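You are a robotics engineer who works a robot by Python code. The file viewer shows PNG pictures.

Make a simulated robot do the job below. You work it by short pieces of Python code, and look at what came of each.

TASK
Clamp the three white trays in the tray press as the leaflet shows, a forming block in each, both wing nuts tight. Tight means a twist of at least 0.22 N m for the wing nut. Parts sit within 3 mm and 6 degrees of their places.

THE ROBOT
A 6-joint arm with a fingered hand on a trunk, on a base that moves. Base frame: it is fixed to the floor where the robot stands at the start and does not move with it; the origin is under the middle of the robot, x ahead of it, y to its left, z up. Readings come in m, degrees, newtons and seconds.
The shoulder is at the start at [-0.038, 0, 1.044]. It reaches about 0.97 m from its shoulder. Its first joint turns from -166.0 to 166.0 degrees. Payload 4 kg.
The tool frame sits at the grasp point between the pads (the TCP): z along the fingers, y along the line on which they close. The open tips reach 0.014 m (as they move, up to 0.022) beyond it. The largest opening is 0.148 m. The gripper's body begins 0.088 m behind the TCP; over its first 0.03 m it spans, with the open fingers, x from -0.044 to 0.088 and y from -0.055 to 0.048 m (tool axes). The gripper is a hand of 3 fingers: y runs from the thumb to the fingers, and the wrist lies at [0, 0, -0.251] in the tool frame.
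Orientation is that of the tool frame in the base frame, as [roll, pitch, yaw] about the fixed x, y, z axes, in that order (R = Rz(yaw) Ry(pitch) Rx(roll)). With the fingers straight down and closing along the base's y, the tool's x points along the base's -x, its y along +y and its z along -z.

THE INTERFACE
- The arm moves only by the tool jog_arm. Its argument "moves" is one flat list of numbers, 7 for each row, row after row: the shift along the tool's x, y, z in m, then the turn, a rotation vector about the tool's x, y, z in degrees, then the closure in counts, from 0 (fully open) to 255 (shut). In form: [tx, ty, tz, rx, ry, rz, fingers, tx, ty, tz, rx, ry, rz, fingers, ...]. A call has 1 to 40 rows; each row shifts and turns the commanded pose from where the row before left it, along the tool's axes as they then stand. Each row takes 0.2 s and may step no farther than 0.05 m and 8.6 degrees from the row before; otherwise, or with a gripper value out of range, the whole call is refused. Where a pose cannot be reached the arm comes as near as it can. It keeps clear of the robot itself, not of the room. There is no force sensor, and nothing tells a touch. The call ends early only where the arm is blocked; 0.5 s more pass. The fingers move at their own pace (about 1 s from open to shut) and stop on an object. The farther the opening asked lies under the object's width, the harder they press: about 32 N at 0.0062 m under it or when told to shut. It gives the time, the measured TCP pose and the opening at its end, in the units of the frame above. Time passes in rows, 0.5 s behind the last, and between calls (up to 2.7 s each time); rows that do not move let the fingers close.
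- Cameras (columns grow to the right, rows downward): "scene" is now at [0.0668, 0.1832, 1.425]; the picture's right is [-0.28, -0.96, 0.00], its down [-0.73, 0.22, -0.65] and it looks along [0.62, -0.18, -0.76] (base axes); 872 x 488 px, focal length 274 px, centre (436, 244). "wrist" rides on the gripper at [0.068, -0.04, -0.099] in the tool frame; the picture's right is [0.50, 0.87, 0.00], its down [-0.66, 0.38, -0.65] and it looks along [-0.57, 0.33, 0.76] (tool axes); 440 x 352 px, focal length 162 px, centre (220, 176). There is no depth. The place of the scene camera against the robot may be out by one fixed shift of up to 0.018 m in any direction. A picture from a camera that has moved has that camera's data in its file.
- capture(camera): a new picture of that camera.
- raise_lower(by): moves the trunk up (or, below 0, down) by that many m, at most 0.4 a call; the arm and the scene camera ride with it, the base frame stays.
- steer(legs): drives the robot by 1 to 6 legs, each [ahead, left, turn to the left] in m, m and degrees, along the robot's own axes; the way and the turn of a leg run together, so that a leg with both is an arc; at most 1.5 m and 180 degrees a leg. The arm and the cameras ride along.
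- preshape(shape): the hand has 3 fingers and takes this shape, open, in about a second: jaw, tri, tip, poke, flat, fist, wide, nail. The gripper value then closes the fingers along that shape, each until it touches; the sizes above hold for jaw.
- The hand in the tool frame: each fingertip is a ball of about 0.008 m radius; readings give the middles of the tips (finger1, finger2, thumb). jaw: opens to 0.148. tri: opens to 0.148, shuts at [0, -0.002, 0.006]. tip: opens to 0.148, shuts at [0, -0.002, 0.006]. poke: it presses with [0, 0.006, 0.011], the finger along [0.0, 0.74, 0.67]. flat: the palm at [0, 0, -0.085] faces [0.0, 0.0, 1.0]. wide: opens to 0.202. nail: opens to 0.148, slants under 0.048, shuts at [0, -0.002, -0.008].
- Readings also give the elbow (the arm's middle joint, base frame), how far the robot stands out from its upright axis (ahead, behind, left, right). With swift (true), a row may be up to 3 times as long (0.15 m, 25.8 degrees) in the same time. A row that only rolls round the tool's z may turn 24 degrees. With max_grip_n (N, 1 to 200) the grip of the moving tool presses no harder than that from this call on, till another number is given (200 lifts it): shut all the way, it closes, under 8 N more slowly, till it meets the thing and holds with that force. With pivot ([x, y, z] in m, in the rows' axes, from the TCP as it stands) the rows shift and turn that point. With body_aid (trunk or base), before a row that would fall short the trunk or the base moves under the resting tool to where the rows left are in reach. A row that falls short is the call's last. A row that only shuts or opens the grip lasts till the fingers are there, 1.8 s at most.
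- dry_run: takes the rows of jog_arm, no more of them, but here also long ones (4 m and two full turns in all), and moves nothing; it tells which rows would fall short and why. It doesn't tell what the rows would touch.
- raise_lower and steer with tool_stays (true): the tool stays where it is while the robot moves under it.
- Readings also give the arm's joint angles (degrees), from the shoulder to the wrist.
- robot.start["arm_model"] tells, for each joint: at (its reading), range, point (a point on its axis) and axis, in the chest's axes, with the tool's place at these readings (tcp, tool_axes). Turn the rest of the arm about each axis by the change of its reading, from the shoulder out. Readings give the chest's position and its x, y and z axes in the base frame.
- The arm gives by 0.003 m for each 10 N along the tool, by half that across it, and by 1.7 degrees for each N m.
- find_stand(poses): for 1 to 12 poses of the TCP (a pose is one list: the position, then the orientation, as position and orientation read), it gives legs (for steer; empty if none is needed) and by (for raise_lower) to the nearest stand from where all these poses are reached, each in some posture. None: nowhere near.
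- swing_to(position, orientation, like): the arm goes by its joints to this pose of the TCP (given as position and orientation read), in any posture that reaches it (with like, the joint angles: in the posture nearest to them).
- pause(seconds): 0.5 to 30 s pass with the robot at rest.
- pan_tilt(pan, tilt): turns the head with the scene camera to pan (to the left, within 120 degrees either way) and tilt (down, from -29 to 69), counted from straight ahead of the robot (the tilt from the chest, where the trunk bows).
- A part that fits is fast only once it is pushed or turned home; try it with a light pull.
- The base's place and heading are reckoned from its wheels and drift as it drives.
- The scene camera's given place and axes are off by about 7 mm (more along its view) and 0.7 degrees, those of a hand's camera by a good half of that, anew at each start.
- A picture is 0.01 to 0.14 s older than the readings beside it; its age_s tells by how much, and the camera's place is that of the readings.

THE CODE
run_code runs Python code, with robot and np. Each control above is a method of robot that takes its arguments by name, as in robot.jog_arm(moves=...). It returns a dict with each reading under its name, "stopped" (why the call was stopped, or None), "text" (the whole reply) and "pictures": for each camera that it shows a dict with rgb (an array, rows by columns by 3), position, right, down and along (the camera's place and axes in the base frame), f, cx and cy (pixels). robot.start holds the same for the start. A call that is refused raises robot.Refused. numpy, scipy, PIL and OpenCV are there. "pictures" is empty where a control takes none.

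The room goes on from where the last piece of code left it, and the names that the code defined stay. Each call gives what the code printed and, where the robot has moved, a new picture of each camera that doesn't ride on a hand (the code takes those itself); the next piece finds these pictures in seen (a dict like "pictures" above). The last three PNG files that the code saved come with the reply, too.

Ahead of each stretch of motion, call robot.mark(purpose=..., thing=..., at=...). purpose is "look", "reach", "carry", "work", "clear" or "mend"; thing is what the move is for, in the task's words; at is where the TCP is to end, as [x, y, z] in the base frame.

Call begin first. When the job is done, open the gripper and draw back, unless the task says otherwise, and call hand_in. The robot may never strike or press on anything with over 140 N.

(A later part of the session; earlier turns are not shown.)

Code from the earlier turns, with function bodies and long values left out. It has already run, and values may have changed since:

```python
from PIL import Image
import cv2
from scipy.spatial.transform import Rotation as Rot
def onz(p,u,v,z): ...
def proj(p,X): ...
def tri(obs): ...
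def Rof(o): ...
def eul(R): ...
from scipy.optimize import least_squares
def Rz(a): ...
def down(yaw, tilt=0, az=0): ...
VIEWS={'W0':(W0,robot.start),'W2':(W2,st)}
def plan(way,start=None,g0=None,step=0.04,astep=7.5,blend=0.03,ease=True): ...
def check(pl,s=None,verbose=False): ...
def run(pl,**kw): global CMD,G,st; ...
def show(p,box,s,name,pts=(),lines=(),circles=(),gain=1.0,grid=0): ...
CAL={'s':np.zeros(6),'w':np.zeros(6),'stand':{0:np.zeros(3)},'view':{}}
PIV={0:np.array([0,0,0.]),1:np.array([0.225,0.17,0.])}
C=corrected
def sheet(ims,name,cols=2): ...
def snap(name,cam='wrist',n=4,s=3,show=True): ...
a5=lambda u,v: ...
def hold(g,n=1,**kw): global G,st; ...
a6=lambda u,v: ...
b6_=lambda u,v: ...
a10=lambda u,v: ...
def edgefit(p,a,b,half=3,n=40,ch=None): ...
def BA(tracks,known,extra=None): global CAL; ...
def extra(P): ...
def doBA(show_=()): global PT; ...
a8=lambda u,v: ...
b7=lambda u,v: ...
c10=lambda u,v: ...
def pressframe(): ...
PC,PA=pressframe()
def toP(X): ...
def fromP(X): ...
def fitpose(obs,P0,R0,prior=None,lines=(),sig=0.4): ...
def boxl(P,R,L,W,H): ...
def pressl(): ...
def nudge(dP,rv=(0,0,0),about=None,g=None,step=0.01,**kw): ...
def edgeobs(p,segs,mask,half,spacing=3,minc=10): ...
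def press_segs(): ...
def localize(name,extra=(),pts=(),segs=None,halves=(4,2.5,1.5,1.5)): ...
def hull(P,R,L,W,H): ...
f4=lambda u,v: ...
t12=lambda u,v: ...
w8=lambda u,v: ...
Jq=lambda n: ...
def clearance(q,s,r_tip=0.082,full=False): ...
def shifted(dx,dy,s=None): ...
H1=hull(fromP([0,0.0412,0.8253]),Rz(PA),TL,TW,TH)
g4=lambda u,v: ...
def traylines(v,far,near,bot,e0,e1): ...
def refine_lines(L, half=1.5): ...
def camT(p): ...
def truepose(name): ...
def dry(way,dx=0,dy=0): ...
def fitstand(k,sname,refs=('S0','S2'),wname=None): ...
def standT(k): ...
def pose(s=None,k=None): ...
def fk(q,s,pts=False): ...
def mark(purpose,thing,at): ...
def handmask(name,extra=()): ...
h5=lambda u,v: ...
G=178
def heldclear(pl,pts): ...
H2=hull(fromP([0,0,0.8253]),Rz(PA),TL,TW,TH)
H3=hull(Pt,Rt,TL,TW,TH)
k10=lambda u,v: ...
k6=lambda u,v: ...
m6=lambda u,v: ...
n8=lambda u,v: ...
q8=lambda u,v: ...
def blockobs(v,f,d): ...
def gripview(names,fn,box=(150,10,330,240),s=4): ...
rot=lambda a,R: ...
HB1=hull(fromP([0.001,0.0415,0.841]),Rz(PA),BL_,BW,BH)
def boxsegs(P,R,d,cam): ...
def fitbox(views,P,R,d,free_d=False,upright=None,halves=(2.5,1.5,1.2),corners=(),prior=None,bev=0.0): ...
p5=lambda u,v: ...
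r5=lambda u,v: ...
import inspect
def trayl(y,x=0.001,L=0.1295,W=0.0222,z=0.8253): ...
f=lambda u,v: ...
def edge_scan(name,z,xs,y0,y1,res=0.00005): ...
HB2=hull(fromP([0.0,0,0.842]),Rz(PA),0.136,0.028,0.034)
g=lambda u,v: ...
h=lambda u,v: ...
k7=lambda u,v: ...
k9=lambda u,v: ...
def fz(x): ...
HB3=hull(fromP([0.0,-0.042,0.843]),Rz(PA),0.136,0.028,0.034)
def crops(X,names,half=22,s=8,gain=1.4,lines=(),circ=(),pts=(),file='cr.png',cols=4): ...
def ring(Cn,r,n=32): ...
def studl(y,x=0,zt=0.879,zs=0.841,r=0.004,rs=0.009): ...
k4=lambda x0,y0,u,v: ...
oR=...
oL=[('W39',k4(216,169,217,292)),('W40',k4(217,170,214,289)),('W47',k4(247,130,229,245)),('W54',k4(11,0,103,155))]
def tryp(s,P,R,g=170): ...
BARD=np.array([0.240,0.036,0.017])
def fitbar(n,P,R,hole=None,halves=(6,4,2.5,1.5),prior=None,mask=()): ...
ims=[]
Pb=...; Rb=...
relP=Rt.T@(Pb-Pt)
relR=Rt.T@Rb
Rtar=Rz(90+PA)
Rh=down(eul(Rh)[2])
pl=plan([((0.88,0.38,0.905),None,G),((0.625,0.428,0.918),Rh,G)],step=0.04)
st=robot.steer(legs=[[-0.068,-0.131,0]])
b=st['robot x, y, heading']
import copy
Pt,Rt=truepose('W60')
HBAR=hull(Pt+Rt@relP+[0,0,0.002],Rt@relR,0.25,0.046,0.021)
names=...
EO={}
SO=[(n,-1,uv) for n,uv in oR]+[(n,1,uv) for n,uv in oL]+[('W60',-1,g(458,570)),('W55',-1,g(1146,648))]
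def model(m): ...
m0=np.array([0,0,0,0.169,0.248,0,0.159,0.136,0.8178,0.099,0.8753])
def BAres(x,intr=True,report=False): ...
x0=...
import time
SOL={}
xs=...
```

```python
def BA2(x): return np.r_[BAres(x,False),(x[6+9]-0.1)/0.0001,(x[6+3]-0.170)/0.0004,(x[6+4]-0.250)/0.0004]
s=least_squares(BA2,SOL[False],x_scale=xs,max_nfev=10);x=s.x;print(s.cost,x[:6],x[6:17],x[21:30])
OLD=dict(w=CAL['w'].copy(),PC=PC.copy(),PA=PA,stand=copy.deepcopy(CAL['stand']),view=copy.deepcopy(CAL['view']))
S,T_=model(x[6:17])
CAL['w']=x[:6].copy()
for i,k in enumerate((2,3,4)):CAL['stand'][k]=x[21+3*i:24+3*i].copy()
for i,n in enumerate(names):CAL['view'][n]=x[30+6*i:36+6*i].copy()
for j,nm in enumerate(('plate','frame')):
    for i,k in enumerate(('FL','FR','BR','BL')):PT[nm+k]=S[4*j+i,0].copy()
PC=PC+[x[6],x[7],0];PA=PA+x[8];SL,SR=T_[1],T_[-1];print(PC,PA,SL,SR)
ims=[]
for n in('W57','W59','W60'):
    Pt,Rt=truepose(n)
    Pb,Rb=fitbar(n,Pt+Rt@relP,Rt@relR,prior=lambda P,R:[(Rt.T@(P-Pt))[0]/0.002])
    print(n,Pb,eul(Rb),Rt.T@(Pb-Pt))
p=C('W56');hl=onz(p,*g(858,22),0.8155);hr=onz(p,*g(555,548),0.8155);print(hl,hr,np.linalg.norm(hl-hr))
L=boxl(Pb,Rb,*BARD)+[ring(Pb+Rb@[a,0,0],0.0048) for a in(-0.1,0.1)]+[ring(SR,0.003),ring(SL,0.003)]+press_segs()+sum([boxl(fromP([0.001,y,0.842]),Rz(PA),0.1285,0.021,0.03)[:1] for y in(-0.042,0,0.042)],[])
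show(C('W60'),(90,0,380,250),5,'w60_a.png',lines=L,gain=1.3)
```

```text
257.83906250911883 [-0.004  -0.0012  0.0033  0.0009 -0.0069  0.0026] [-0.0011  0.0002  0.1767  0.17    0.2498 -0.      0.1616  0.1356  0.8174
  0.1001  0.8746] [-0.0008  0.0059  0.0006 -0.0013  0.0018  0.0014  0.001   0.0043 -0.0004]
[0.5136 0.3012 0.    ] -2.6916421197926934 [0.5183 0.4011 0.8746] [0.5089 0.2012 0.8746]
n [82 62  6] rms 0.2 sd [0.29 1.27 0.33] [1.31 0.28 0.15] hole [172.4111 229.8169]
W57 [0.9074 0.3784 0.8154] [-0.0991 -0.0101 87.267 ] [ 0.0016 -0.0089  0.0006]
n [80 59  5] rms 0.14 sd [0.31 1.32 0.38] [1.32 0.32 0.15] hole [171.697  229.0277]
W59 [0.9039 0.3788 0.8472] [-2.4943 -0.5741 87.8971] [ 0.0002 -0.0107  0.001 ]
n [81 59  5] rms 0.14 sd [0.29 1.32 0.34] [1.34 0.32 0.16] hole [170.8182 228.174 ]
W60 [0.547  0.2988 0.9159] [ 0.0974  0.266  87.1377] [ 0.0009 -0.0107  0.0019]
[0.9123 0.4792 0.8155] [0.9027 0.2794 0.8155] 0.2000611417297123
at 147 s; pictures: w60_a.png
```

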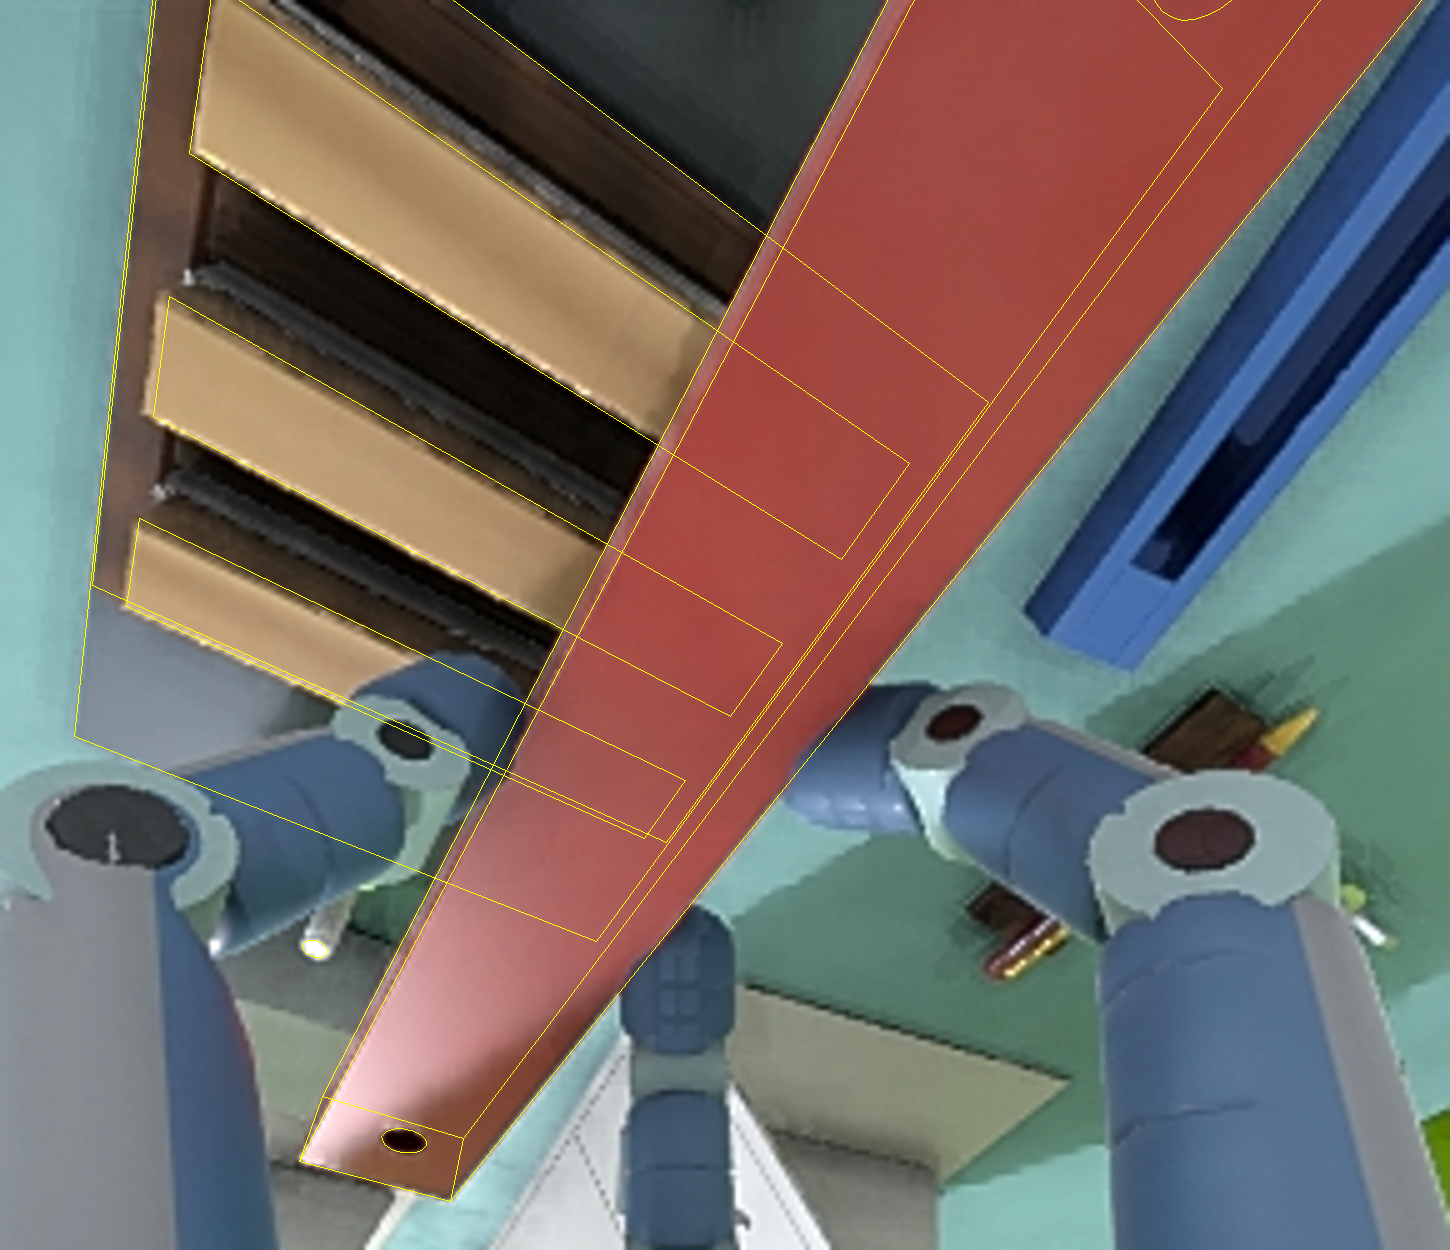

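```python
Pt,Rt=truepose('W60')
Pb,Rb=fitbar('W60',Pb,Rb,halves=(1.5,),prior=lambda P,R:[((Rt.T@(P-Pt))[0]-0.0014)/0.0005]);print(Pb,eul(Rb),Rt.T@(Pb-Pt))
relP=Rt.T@(Pb-Pt);relR=Rt.T@Rb
bot=Pb-Rb[:,2]*0.017
e=eul(Rb);Rtar=Rof([e[0],0,90+PA]);Q=Rtar@Rb.T
bt=(SL+SR)/2+[0,0,0.004]
P,R=pose();P1=bt+Q@(Pt-bot)+(P-Pt);R1=Q@R;print(P1-P,eul(R1))
pl=plan([(P1+[0.004,0,0.006],R1,G),(P1,R1,G)],step=0.012,blend=0.004);check(pl);run(pl)
snap('W61',show=False)
Pt,Rt=truepose('W61')
HBAR=hull(Pt+Rt@relP+[0,0,0.002],Rt@relR,0.25,0.046,0.021)
localize('W61',[H1,H2,H3,HB1,HB2,HB3,HBAR])
Pt,Rt=truepose('W61')
Pb,Rb=fitbar('W61',Pt+Rt@relP,Rt@relR,halves=(3,2,1.5),prior=lambda P,R:[((Rt.T@(P-Pt))[0]-0.0014)/0.0005]);print(Pb,eul(Rb),Rt.T@(Pb-Pt))
for a,S_ in((0.1,SL),(-0.1,SR)):print((Pb+Rb@[a,0,-0.017]-S_)*1000)
def barover(n,Pb,Rb,file):
    L=boxl(Pb,Rb,*BARD)+[ring(Pb+Rb@[a,0,0],0.0048) for a in(-0.1,0.1)]+[ring(SR,0.003),ring(SL,0.003)]+press_segs()+sum([boxl(fromP([0.001,y,0.842]),Rz(PA),0.1285,0.021,0.03)[:1] for y in(-0.042,0,0.042)],[])
    show(C(n),(90,0,380,250),5,file,lines=L,gain=1.3)
barover('W61',Pb,Rb,'w61_a.png')
```

```text
n [81 59  5] rms 0.12 sd [0.29 0.48 0.25] [1.31 0.21 0.12] hole [170.8182 228.174 ]
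[0.547  0.2994 0.916 ] [ 0.2048  0.3719 87.092 ] [ 0.0014 -0.0107  0.0018]
[-0.0333  0.0019 -0.0204] [-179.7986   -0.1719   87.0936]
rows 5 ik err 0.0 leaflet clearance ('f2', 0.128, array([0.553, 0.298, 0.916])) q end [-36.  34.   0. 117.  -5.  26.  43.]
t 148.7 pos [0.5268 0.2966 0.8973] ori [180.0, -0.2, 87.0] err mm [ 1.2 -2.9 -1. ] deg [ 0.02 -0.2  -0.12] open 0.0465 tips [[0.0206, 0.0129, 0.0046], [-0.0217, 0.0113, 0.0039], [-0.0002, -0.0338, 0.0059]] q [-35.6, 34.0, 0.0, 117.1, -5.1, 25.5, 43.6]
W61 corr mm [-0.3 -0.4 -1.3] deg [-0.07  0.09  0.05] n [ 6  0 27  1 41  1  5 18] med 0.1 sd [0.53 0.46 0.36]
n [81 59  5] rms 0.21 sd [0.3  0.48 0.27] [1.35 0.22 0.12] hole [170.7629 228.2109]
[0.5145 0.299  0.8946] [-0.8237 -0.19   87.2176] [ 0.0014 -0.0108  0.0015]
[ 1.2206 -2.213   3.3611]
[ 0.9111 -2.0508  2.6978]
at 149 s; pictures: scene, w61_a.png
```

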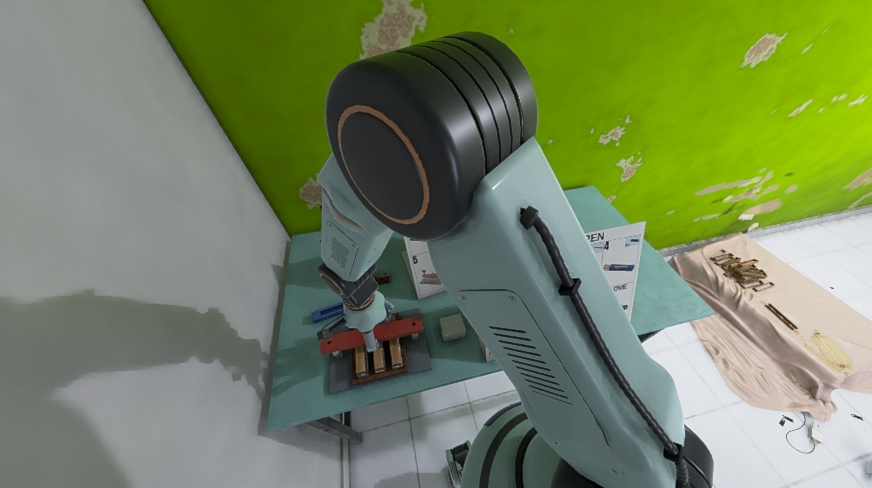

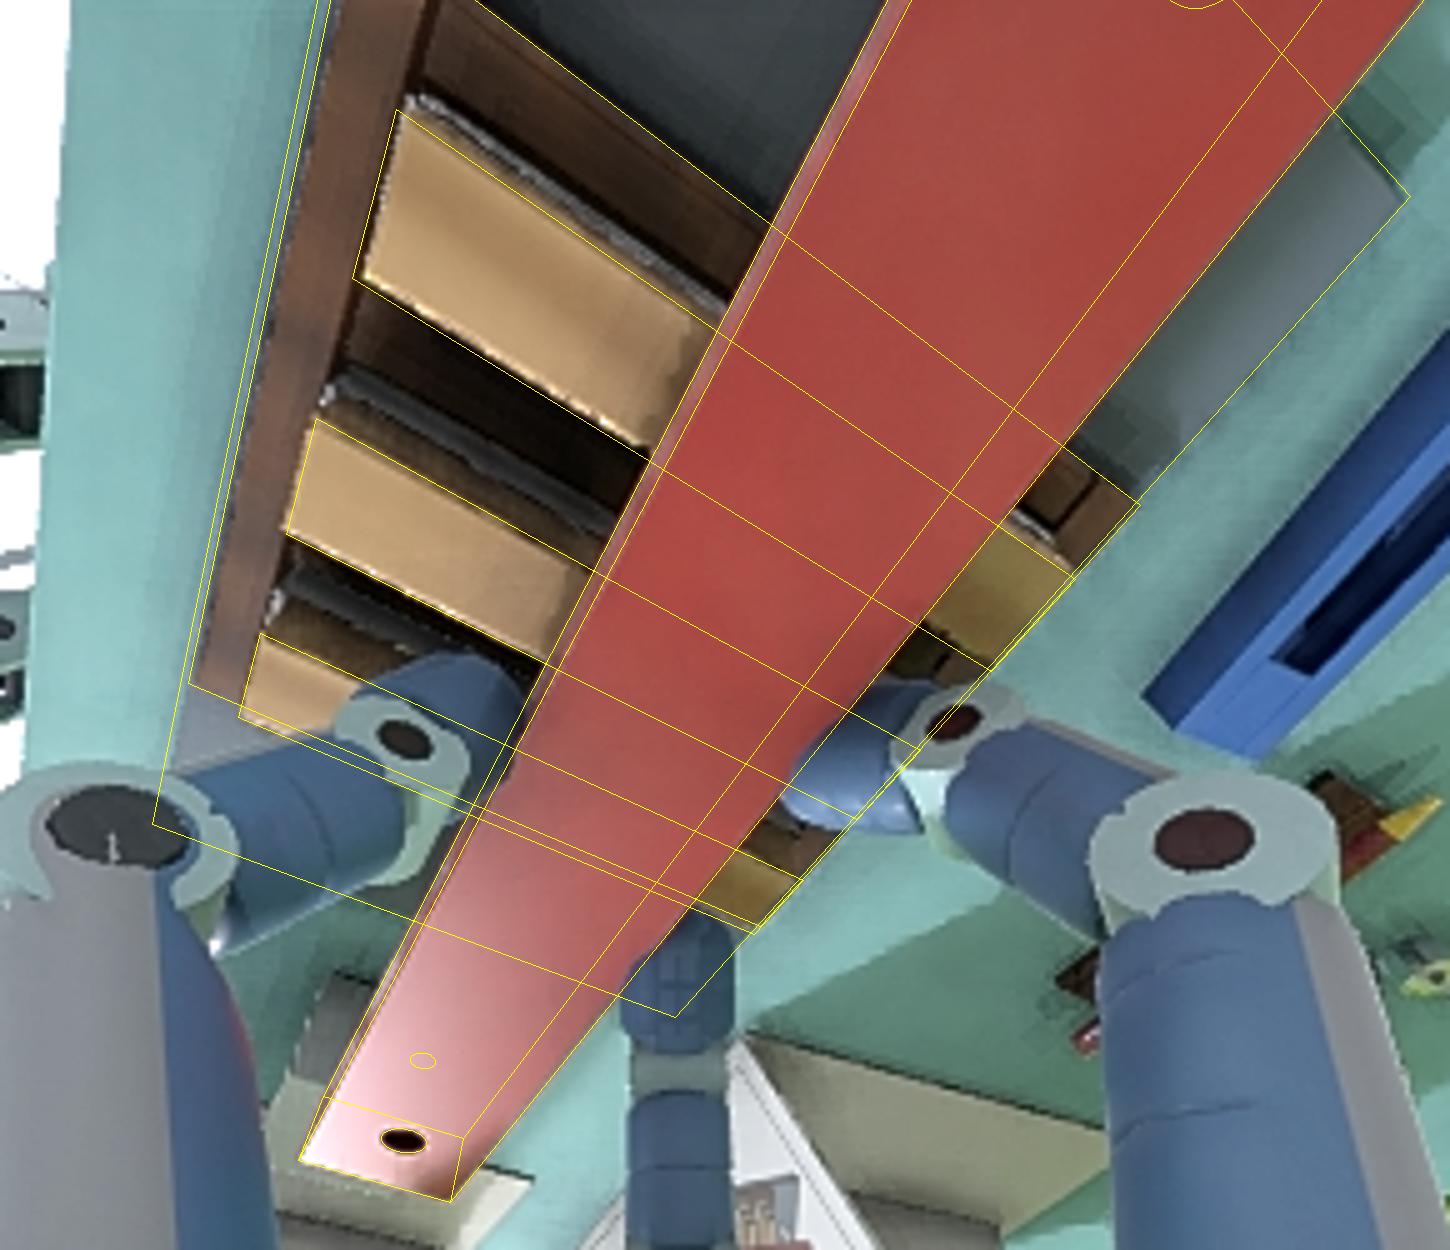

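```python
ims=[]
for box in[(125,100,195,170),(140,0,210,70),(305,0,375,70),(280,70,350,140)]:
    ims.append(show(C('W61'),box,11,None,gain=1.7,grid=10))
sheet(ims,'w61_crops.png')
ims=[]
for box in[(95,90,165,160),(105,0,175,70)]:
    ims.append(show(C('W60'),box,11,None,gain=1.7,grid=10,lines=press_segs()))
sheet(ims,'w60_crops.png')
```

```text
at 149 s; pictures: w61_crops.png, w60_crops.png
```

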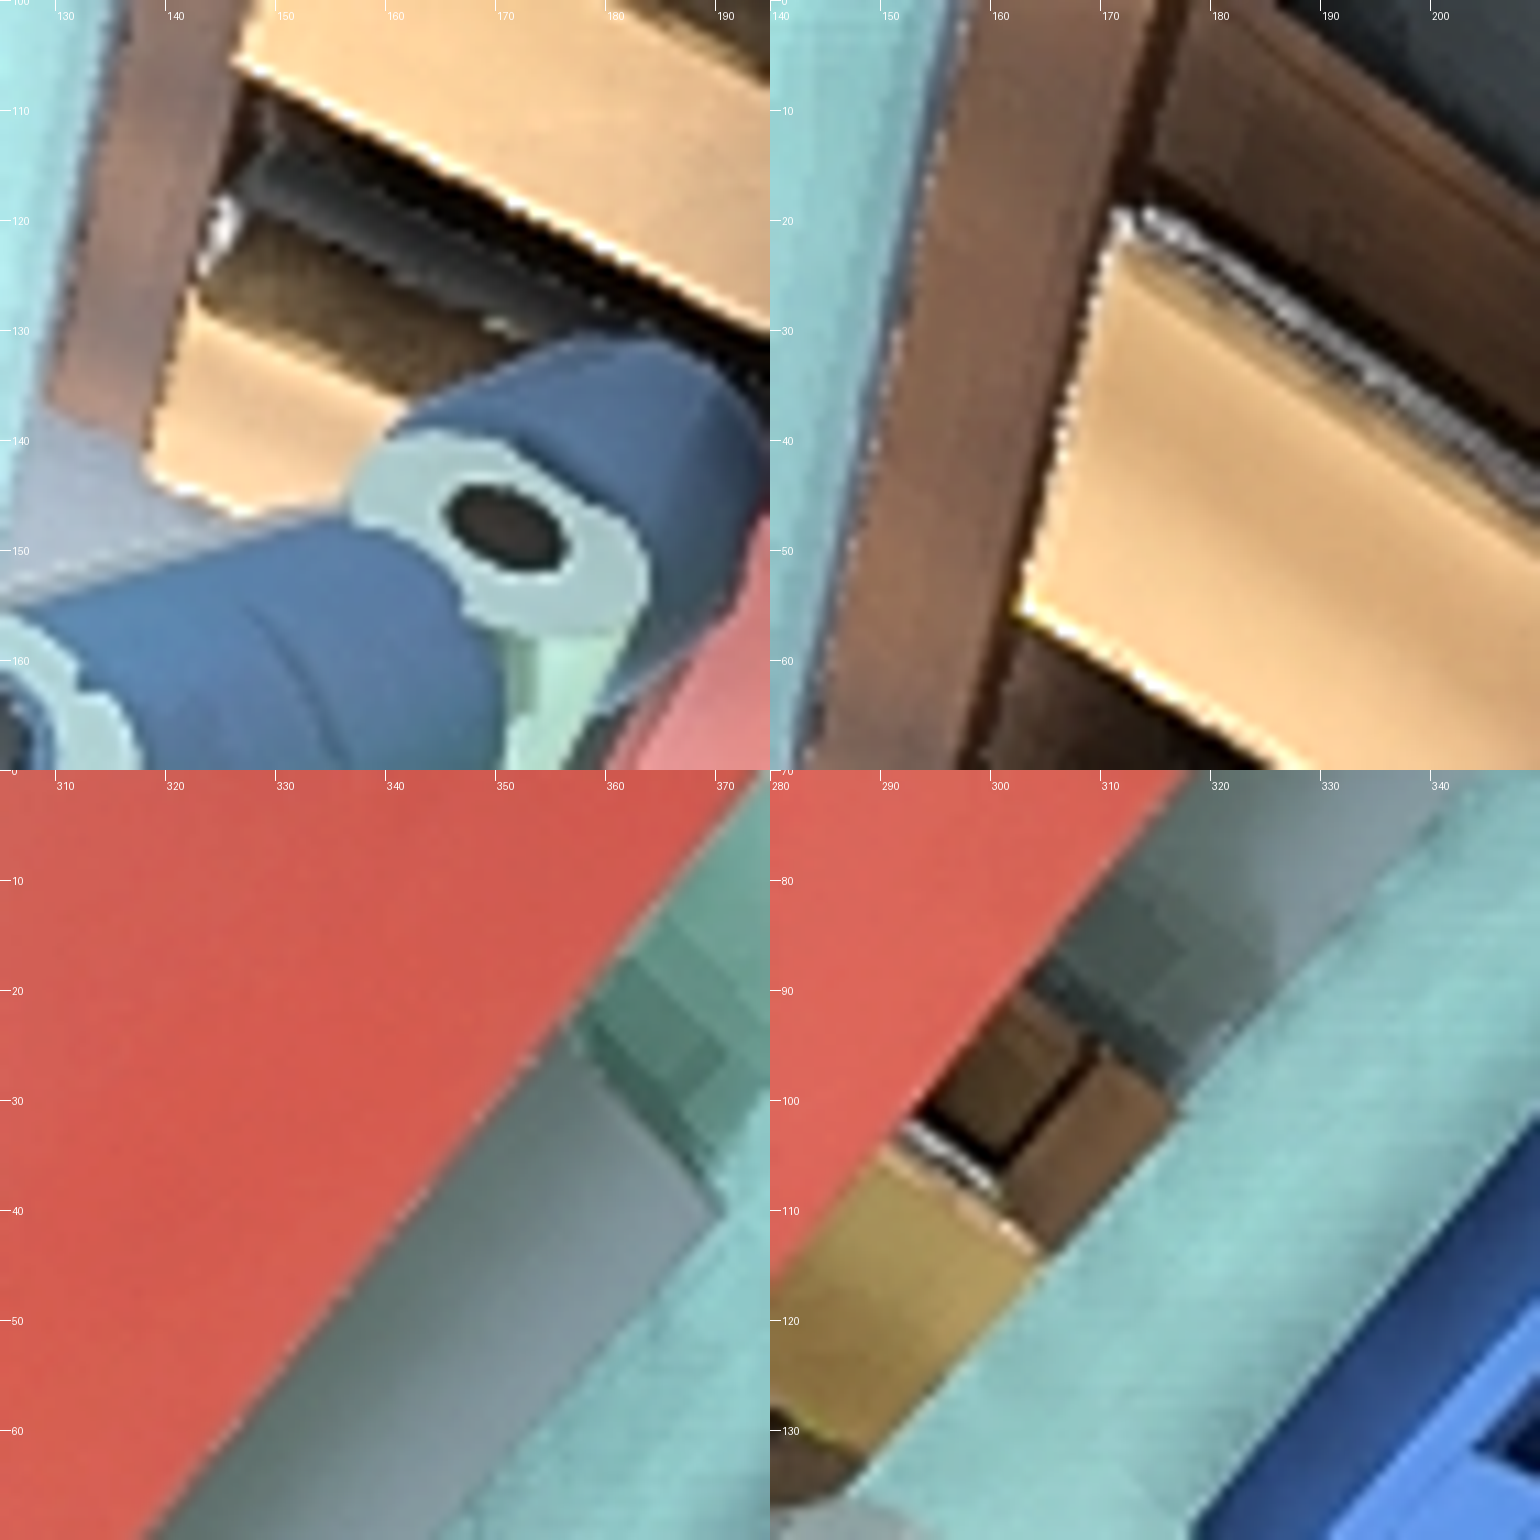

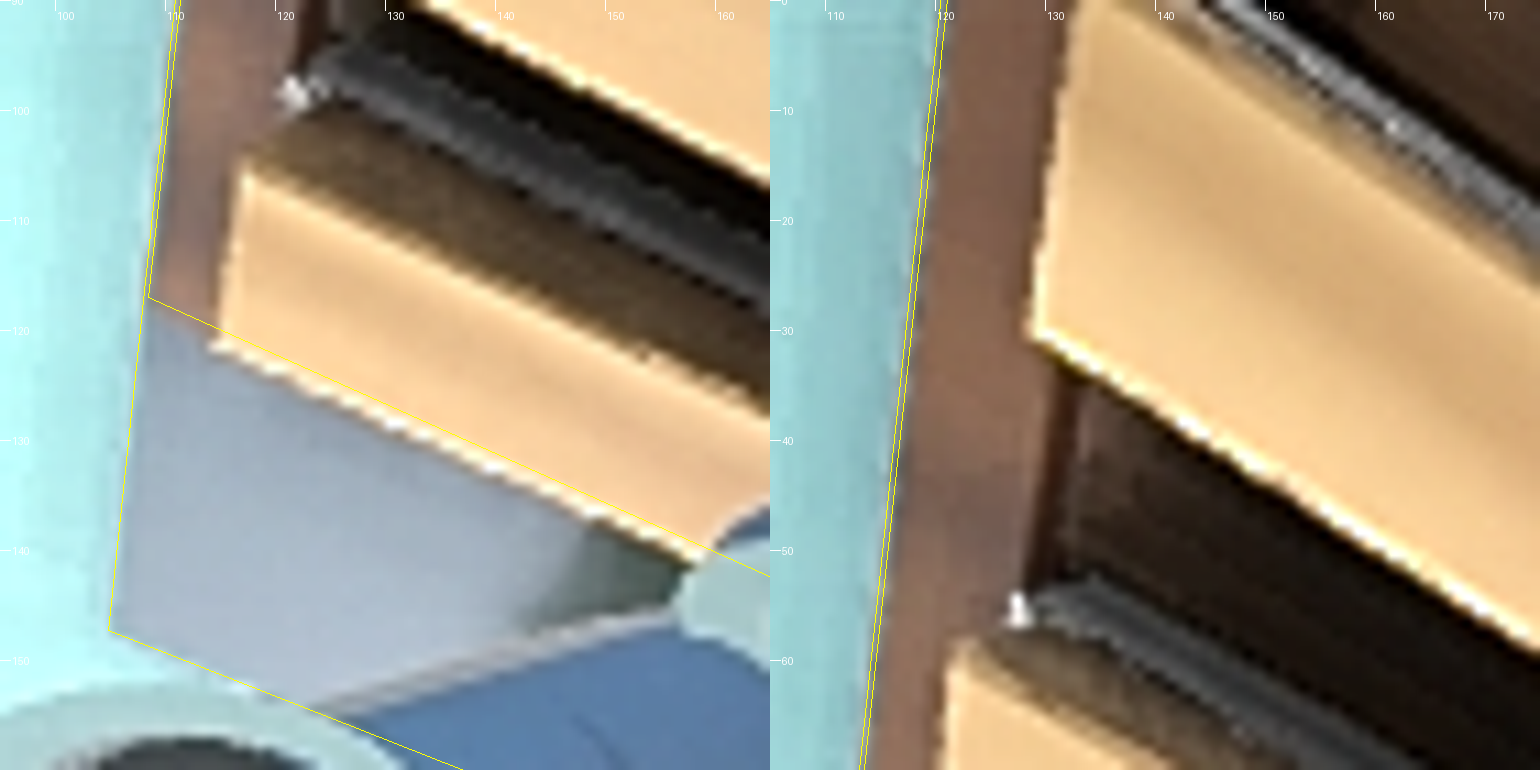

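```python
def loc2(name,pts=(),lns=(),sp=0.0012,sr=0.003):
    def f(x):
        CAL['view'][name]=x;p=C(name);r=[]
        for X,uv in pts:r+=list((proj(p,X)-uv)/0.35)
        for A,B_,uv in lns:
            a,b=proj(p,A*0.6+B_*0.4),proj(p,A*0.4+B_*0.6);t=(b-a)/np.linalg.norm(b-a);r.append(((uv[0]-a[0])*t[1]-(uv[1]-a[1])*t[0])/0.35)
        return np.r_[r,x[:3]/sp,x[3:]/sr]
    s=least_squares(f,np.zeros(6),x_scale=[.001]*3+[.003]*3);f(s.x);sd=np.sqrt(np.diag(np.linalg.inv(s.jac.T@s.jac)))
    print(name,(s.x[:3]*1000).round(1),np.degrees(s.x[3:]).round(2),'res px',(s.fun[:-6]*0.35).round(1),'sd',(sd[:3]*1000).round(2))
k11=lambda x0,y0,u,v:(x0+u/11,y0+v/11)
P61=[(PT['frameFR'],(128.9,136.6)),(PT['plateBL'],(370.9,40.3)),(PT['frameBL'],(317.5,100.7))]
L61=[(PT['frameFL'],PT['frameFR'],k11(140,0,190,10)),(PT['frameFL'],PT['frameFR'],k11(140,0,55,650)),(PT['plateFL'],PT['plateFR'],k11(140,0,172,10)),(PT['plateFL'],PT['plateFR'],k11(140,0,40,650)),(PT['frameFL'],PT['frameBL'],k11(140,0,505,0)),(PT['frameFL'],PT['frameBL'],k11(140,0,770,200)),(PT['plateFL'],PT['plateBL'],k11(305,0,580,275)),(PT['plateBL'],PT['plateBR'],k11(280,70,680,10))]
loc2('W61',P61,L61)
P60=[(PT['frameFR'],k11(95,90,152,305)),(PT['plateFR'],k11(95,90,118,628)),(SR,g(458,570))]
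L60=[(PT['frameFL'],PT['frameFR'],k11(105,0,178,20)),(PT['frameFL'],PT['frameFR'],k11(105,0,100,700)),(PT['frameFL'],PT['frameBL'],(90+455/5,0)),(PT['frameFL'],PT['frameBL'],(90+760/5,228/5))]
loc2('W60',P60,L60)
for n in('W60','W61'):
    Pt,Rt=truepose(n)
    Pb,Rb=fitbar(n,Pt+Rt@relP,Rt@relR,halves=(3,2,1.5),prior=lambda P,R:[((Rt.T@(P-Pt))[0]-0.0014)/0.0005]);print(Pt,Pb,eul(Rb),Rt.T@(Pb-Pt))
for a,S_ in((0.1,SL),(-0.1,SR)):print((Pb+Rb@[a,0,-0.017]-S_)*1000)
for a,b in[(k11(105,0,258,333),k11(140,0,243,613)),(k11(95,90,212,347),k11(125,100,143,475)),(k11(105,0,245,610),(90+325/5,398/5))]:
    X,r=tri([(C('W60'),*a),(C('W61'),*b)]);print(toP(X),r)
barover('W61',Pb,Rb,'w61_b.png')
```

```text
W61 [-1.3 -0.9  0.7] [ 0.05 -0.04  0.08] res px [-0.  -0.5 -0.2 -0.6  0.1  0.  -0.5 -0.3  0.5  0.5  0.2  0.3  0.2 -0.8] sd [0.51 0.45 0.27]
W60 [ 0.2  0.2 -0.9] [-0.04  0.15 -0.11] res px [-0.1 -0.6 -0.6  0.3  0.6 -0.   0.1 -0.4  0.1  0.2] sd [0.55 0.51 0.51]
n [81 59  5] rms 0.13 sd [0.29 0.48 0.25] [1.32 0.21 0.12] hole [170.8182 228.174 ]
[0.5575 0.2973 0.9174] [0.5469 0.2993 0.9157] [ 0.3328  0.4614 87.0057] [ 0.0014 -0.0107  0.0018]
n [81 59  5] rms 0.21 sd [0.3  0.48 0.27] [1.35 0.22 0.12] hole [170.7629 228.2109]
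[0.5244 0.2967 0.898 ] [0.5137 0.2987 0.8965] [-0.8875 -0.3047 87.2458] [ 0.0014 -0.0108  0.0015]
[ 0.4288 -2.4491  5.4622]
[ 0.2178 -2.2899  4.3988]
[-0.0637  0.0314  0.8403] [array([-0.1,  0.4]), array([ 0.1, -0.3])]
[-0.0637 -0.0519  0.8441] [array([-0.,  0.]), array([ 0., -0.])]
[-0.0666  0.0098  0.8285] [array([-0.4,  0.9]), array([ 0.5, -0.9])]
at 149 s; pictures: w61_b.png
```

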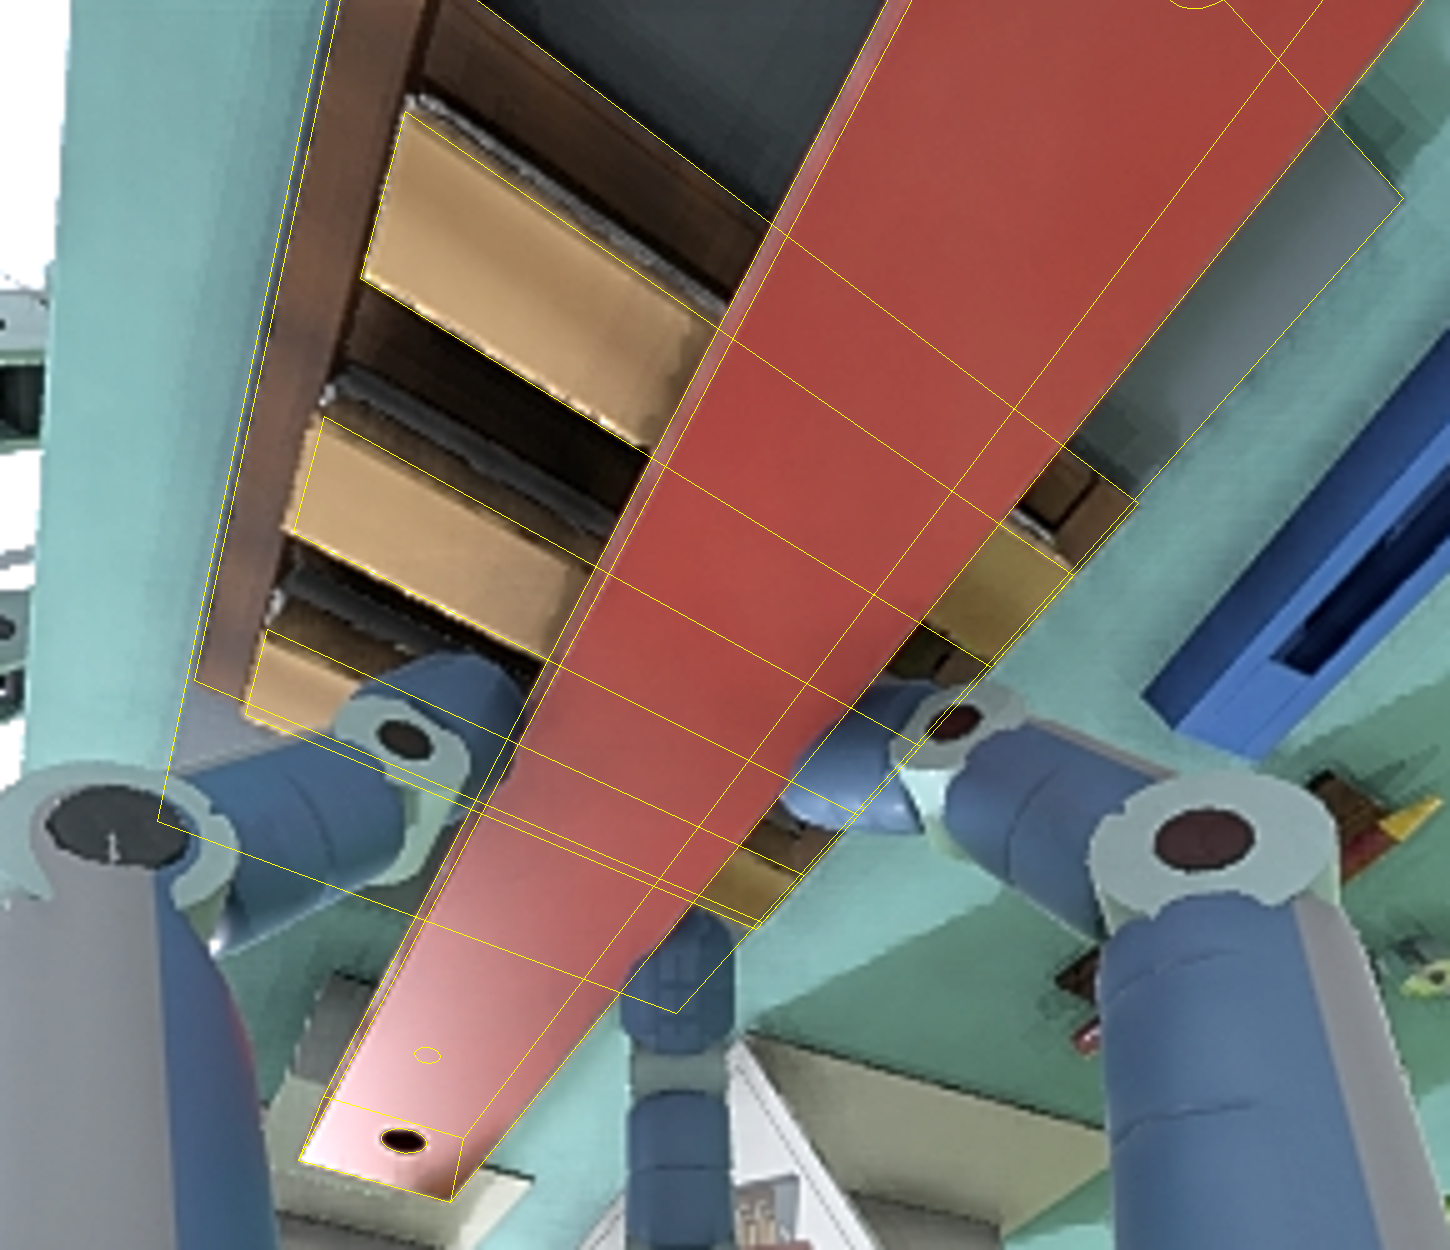

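```python
relP=Rt.T@(Pb-Pt);relR=Rt.T@Rb;Pt61,Rt61=Pt,Rt
P,R=pose();d=np.array([-0.0003,0.0022,0])
pl=plan([(P+d+[0,0,-0.002],R,G),(P+d+[0,0,-0.0095],R,G)],step=0.0025,blend=0.0005);run(pl)
snap('W62',show=False)
Pt,Rt=truepose('W62')
Pb,Rb=fitbar('W62',Pt+Rt@relP,Rt@relR,halves=(6,4,3,2,1.5),prior=lambda P,R:[((Rt.T@(P-Pt))[0]-0.0014)/0.0005]);print(Pt,Pb,eul(Rb),Rt.T@(Pb-Pt),eul(relR.T@Rt.T@Rb))
barover('W62',Pb,Rb,'w62_a.png')
```

```text
t 150.0 pos [0.5269 0.301  0.8911] ori [180.0, -0.2, 87.0] err mm [0.4 2.2 3.3] deg [ 0. -0.  0.] open 0.0465 tips [[0.0206, 0.0129, 0.0046], [-0.0217, 0.0113, 0.0039], [-0.0002, -0.0338, 0.0059]] q [-36.0, 35.1, 0.0, 116.7, -5.2, 24.8, 44.0]
n [81 58  5] rms 0.19 sd [0.3  0.48 0.26] [1.34 0.21 0.12] hole [170.6747 228.7234]
[0.525  0.2998 0.8904] [0.5144 0.3018 0.8892] [-0.3798 -0.1698 87.1563] [ 0.0014 -0.0107  0.0011] [ 0.4651  0.1289 -0.025 ]
at 150 s; pictures: scene, w62_a.png
```

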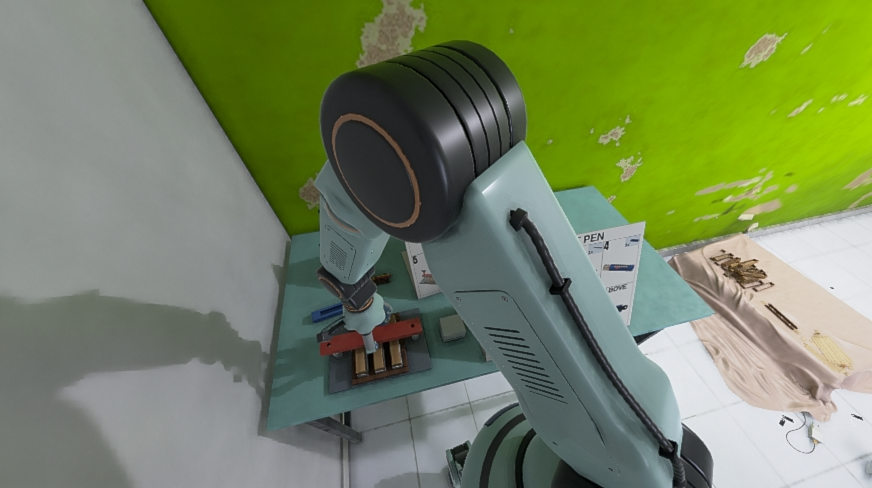

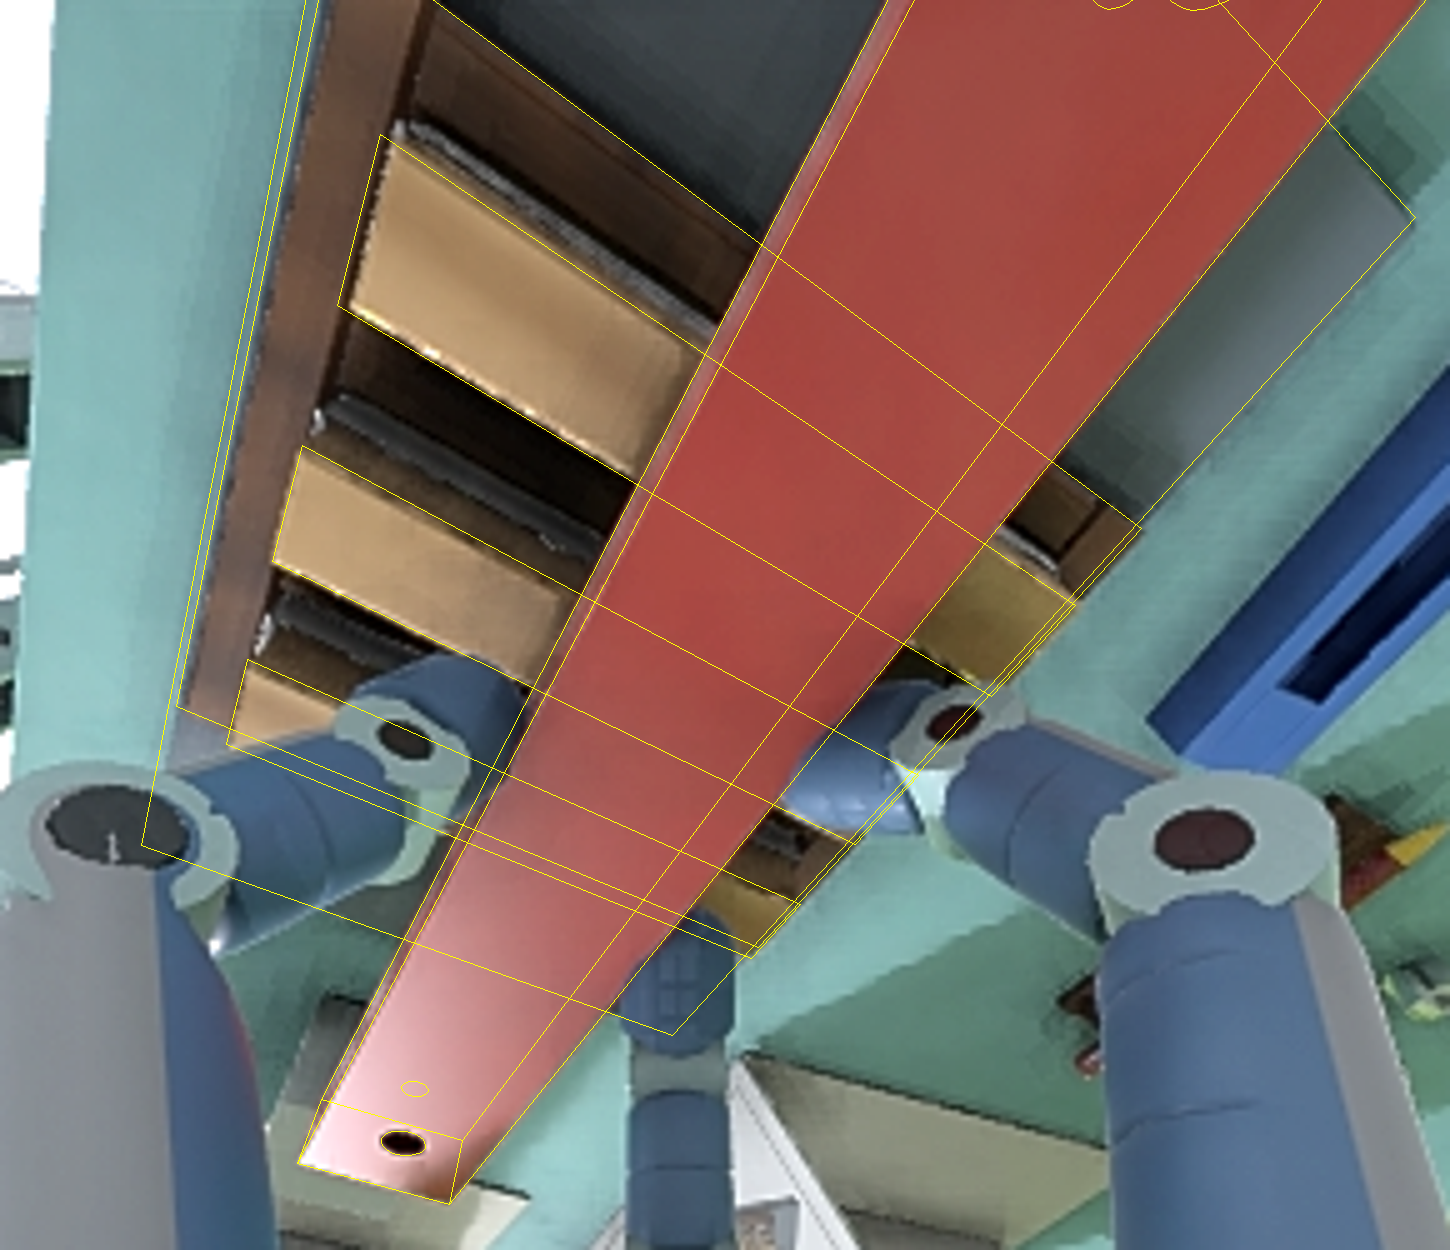

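```python
def track(n0,n1,uvs,guess,w=9):
    """follow patches of n0 into n1 (affine ECC), starting from the guess"""
    a=cv2.cvtColor(VIEWS[n0][0]['rgb'],cv2.COLOR_RGB2GRAY).astype(np.float32);b=cv2.cvtColor(VIEWS[n1][0]['rgb'],cv2.COLOR_RGB2GRAY).astype(np.float32)
    p0=(np.array(uvs,np.float32)-0.5).reshape(-1,1,2);p1=(np.array(guess,np.float32)-0.5).reshape(-1,1,2)
    q,ok,_=cv2.calcOpticalFlowPyrLK(a.astype(np.uint8),b.astype(np.uint8),p0,p1,winSize=(w,w),maxLevel=1,flags=cv2.OPTFLOW_USE_INITIAL_FLOW)
    return q.reshape(-1,2)+0.5
REF=[(uv,onz(C('W61'),*uv,z)) for uv,z in[((128.9,136.6),0.8174),((370.9,40.3),0.8088),((317.5,100.7),0.8174),((162.1,55.7),0.842),((146.2,105.5),0.842),((138,143.2),0.842),((171.8,20),0.8253),((301,105.5),0.8174),((155,79.6),0.8253)]]
def locref(n,ref=REF,n0='W61'):
    CAL['view'][n]=np.zeros(6)
    for it in range(2):
        q=track(n0,n,[r[0] for r in ref],[proj(C(n),r[1]) for r in ref])
        good=[i for i in range(len(ref)) if not handmask(n)[int(q[i][1]),int(q[i][0])] and np.linalg.norm(q[i]-proj(C(n),ref[i][1]))<(5,1.5)[it]]
        loc2(n,[(ref[i][1],q[i]) for i in good],sp=0.002)
locref('W62')
Pt,Rt=truepose('W62')
Pb,Rb=fitbar('W62',Pt+Rt@relP,Rt@relR,halves=(3,2,1.5),prior=lambda P,R:[((Rt.T@(P-Pt))[0]-0.0014)/0.0005]);print(Pt-Pt61,Pb,eul(Rb),Rt.T@(Pb-Pt))
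for a,S_ in((0.1,SL),(-0.1,SR)):print((Pb+Rb@[a,0,-0.017]-S_)*1000)
a=VIEWS['W61'][0]['rgb'].astype(float);b=VIEWS['W62'][0]['rgb'].astype(float)
Image.fromarray(np.clip(128+(b-a)*2,0,255).astype(np.uint8)).resize((1320,1056),Image.BICUBIC).save('d62.png')
```

```text
W62 [-1.5  0.1  1. ] [ 0.   -0.    0.09] res px [ 0.2  0.1  0.1 -0.  -0.1  0.1 -0.1 -0.1 -0.1 -0.1  0.1 -0.1 -0.  -0.
 -0.1  0.3] sd [0.47 0.42 0.28]
W62 [-1.5  0.1  1. ] [ 0.   -0.    0.09] res px [ 0.2  0.1  0.1 -0.  -0.1  0.1 -0.1 -0.1 -0.1 -0.1  0.1 -0.1 -0.  -0.
 -0.1  0.3] sd [0.47 0.42 0.28]
n [81 58  5] rms 0.19 sd [0.3  0.48 0.26] [1.35 0.21 0.12] hole [170.6747 228.7234]
[-0.0008  0.0033 -0.0067] [0.513  0.302  0.8902] [-0.4135 -0.1851 87.257 ] [ 0.0014 -0.0107  0.0011]
[-0.42    0.7999 -1.0643]
[-0.5922  0.9554 -1.7103]
at 150 s; pictures: d62.png
```

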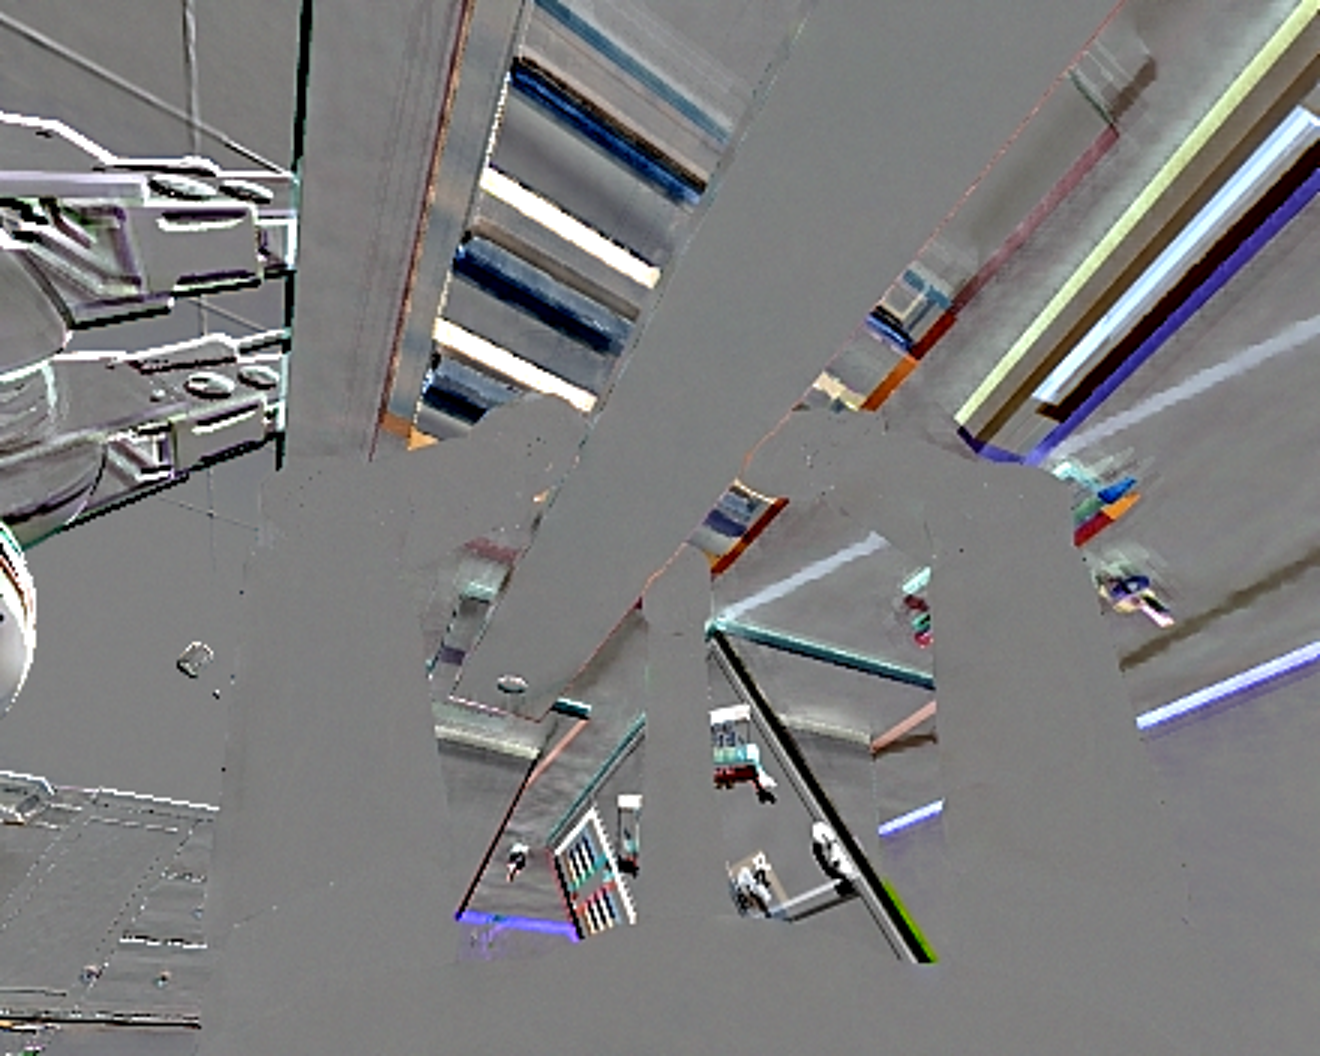

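```python
ims=[show(C(n),(300,0,360,24),13,None,gain=1.3,grid=10) for n in('W57','W60','W61','W62')]+[show(C('W56'),(255,0,315,24),13,None,gain=1.3,grid=10),show(C('W56'),(160,175,220,199),13,None,gain=1.3,grid=10),show(C('W62'),(140,218,200,242),13,None,gain=1.0,grid=10),show(C('W62'),(230,20,290,44),13,None,gain=1.3,grid=10),show(C('W56'),(215,20,275,44),13,None,gain=1.3,grid=10),show(C('W57'),(230,20,290,44),13,None,gain=1.3,grid=10)]
sheet(ims,'barcrops.png')
```

```text
at 150 s; pictures: barcrops.png
```

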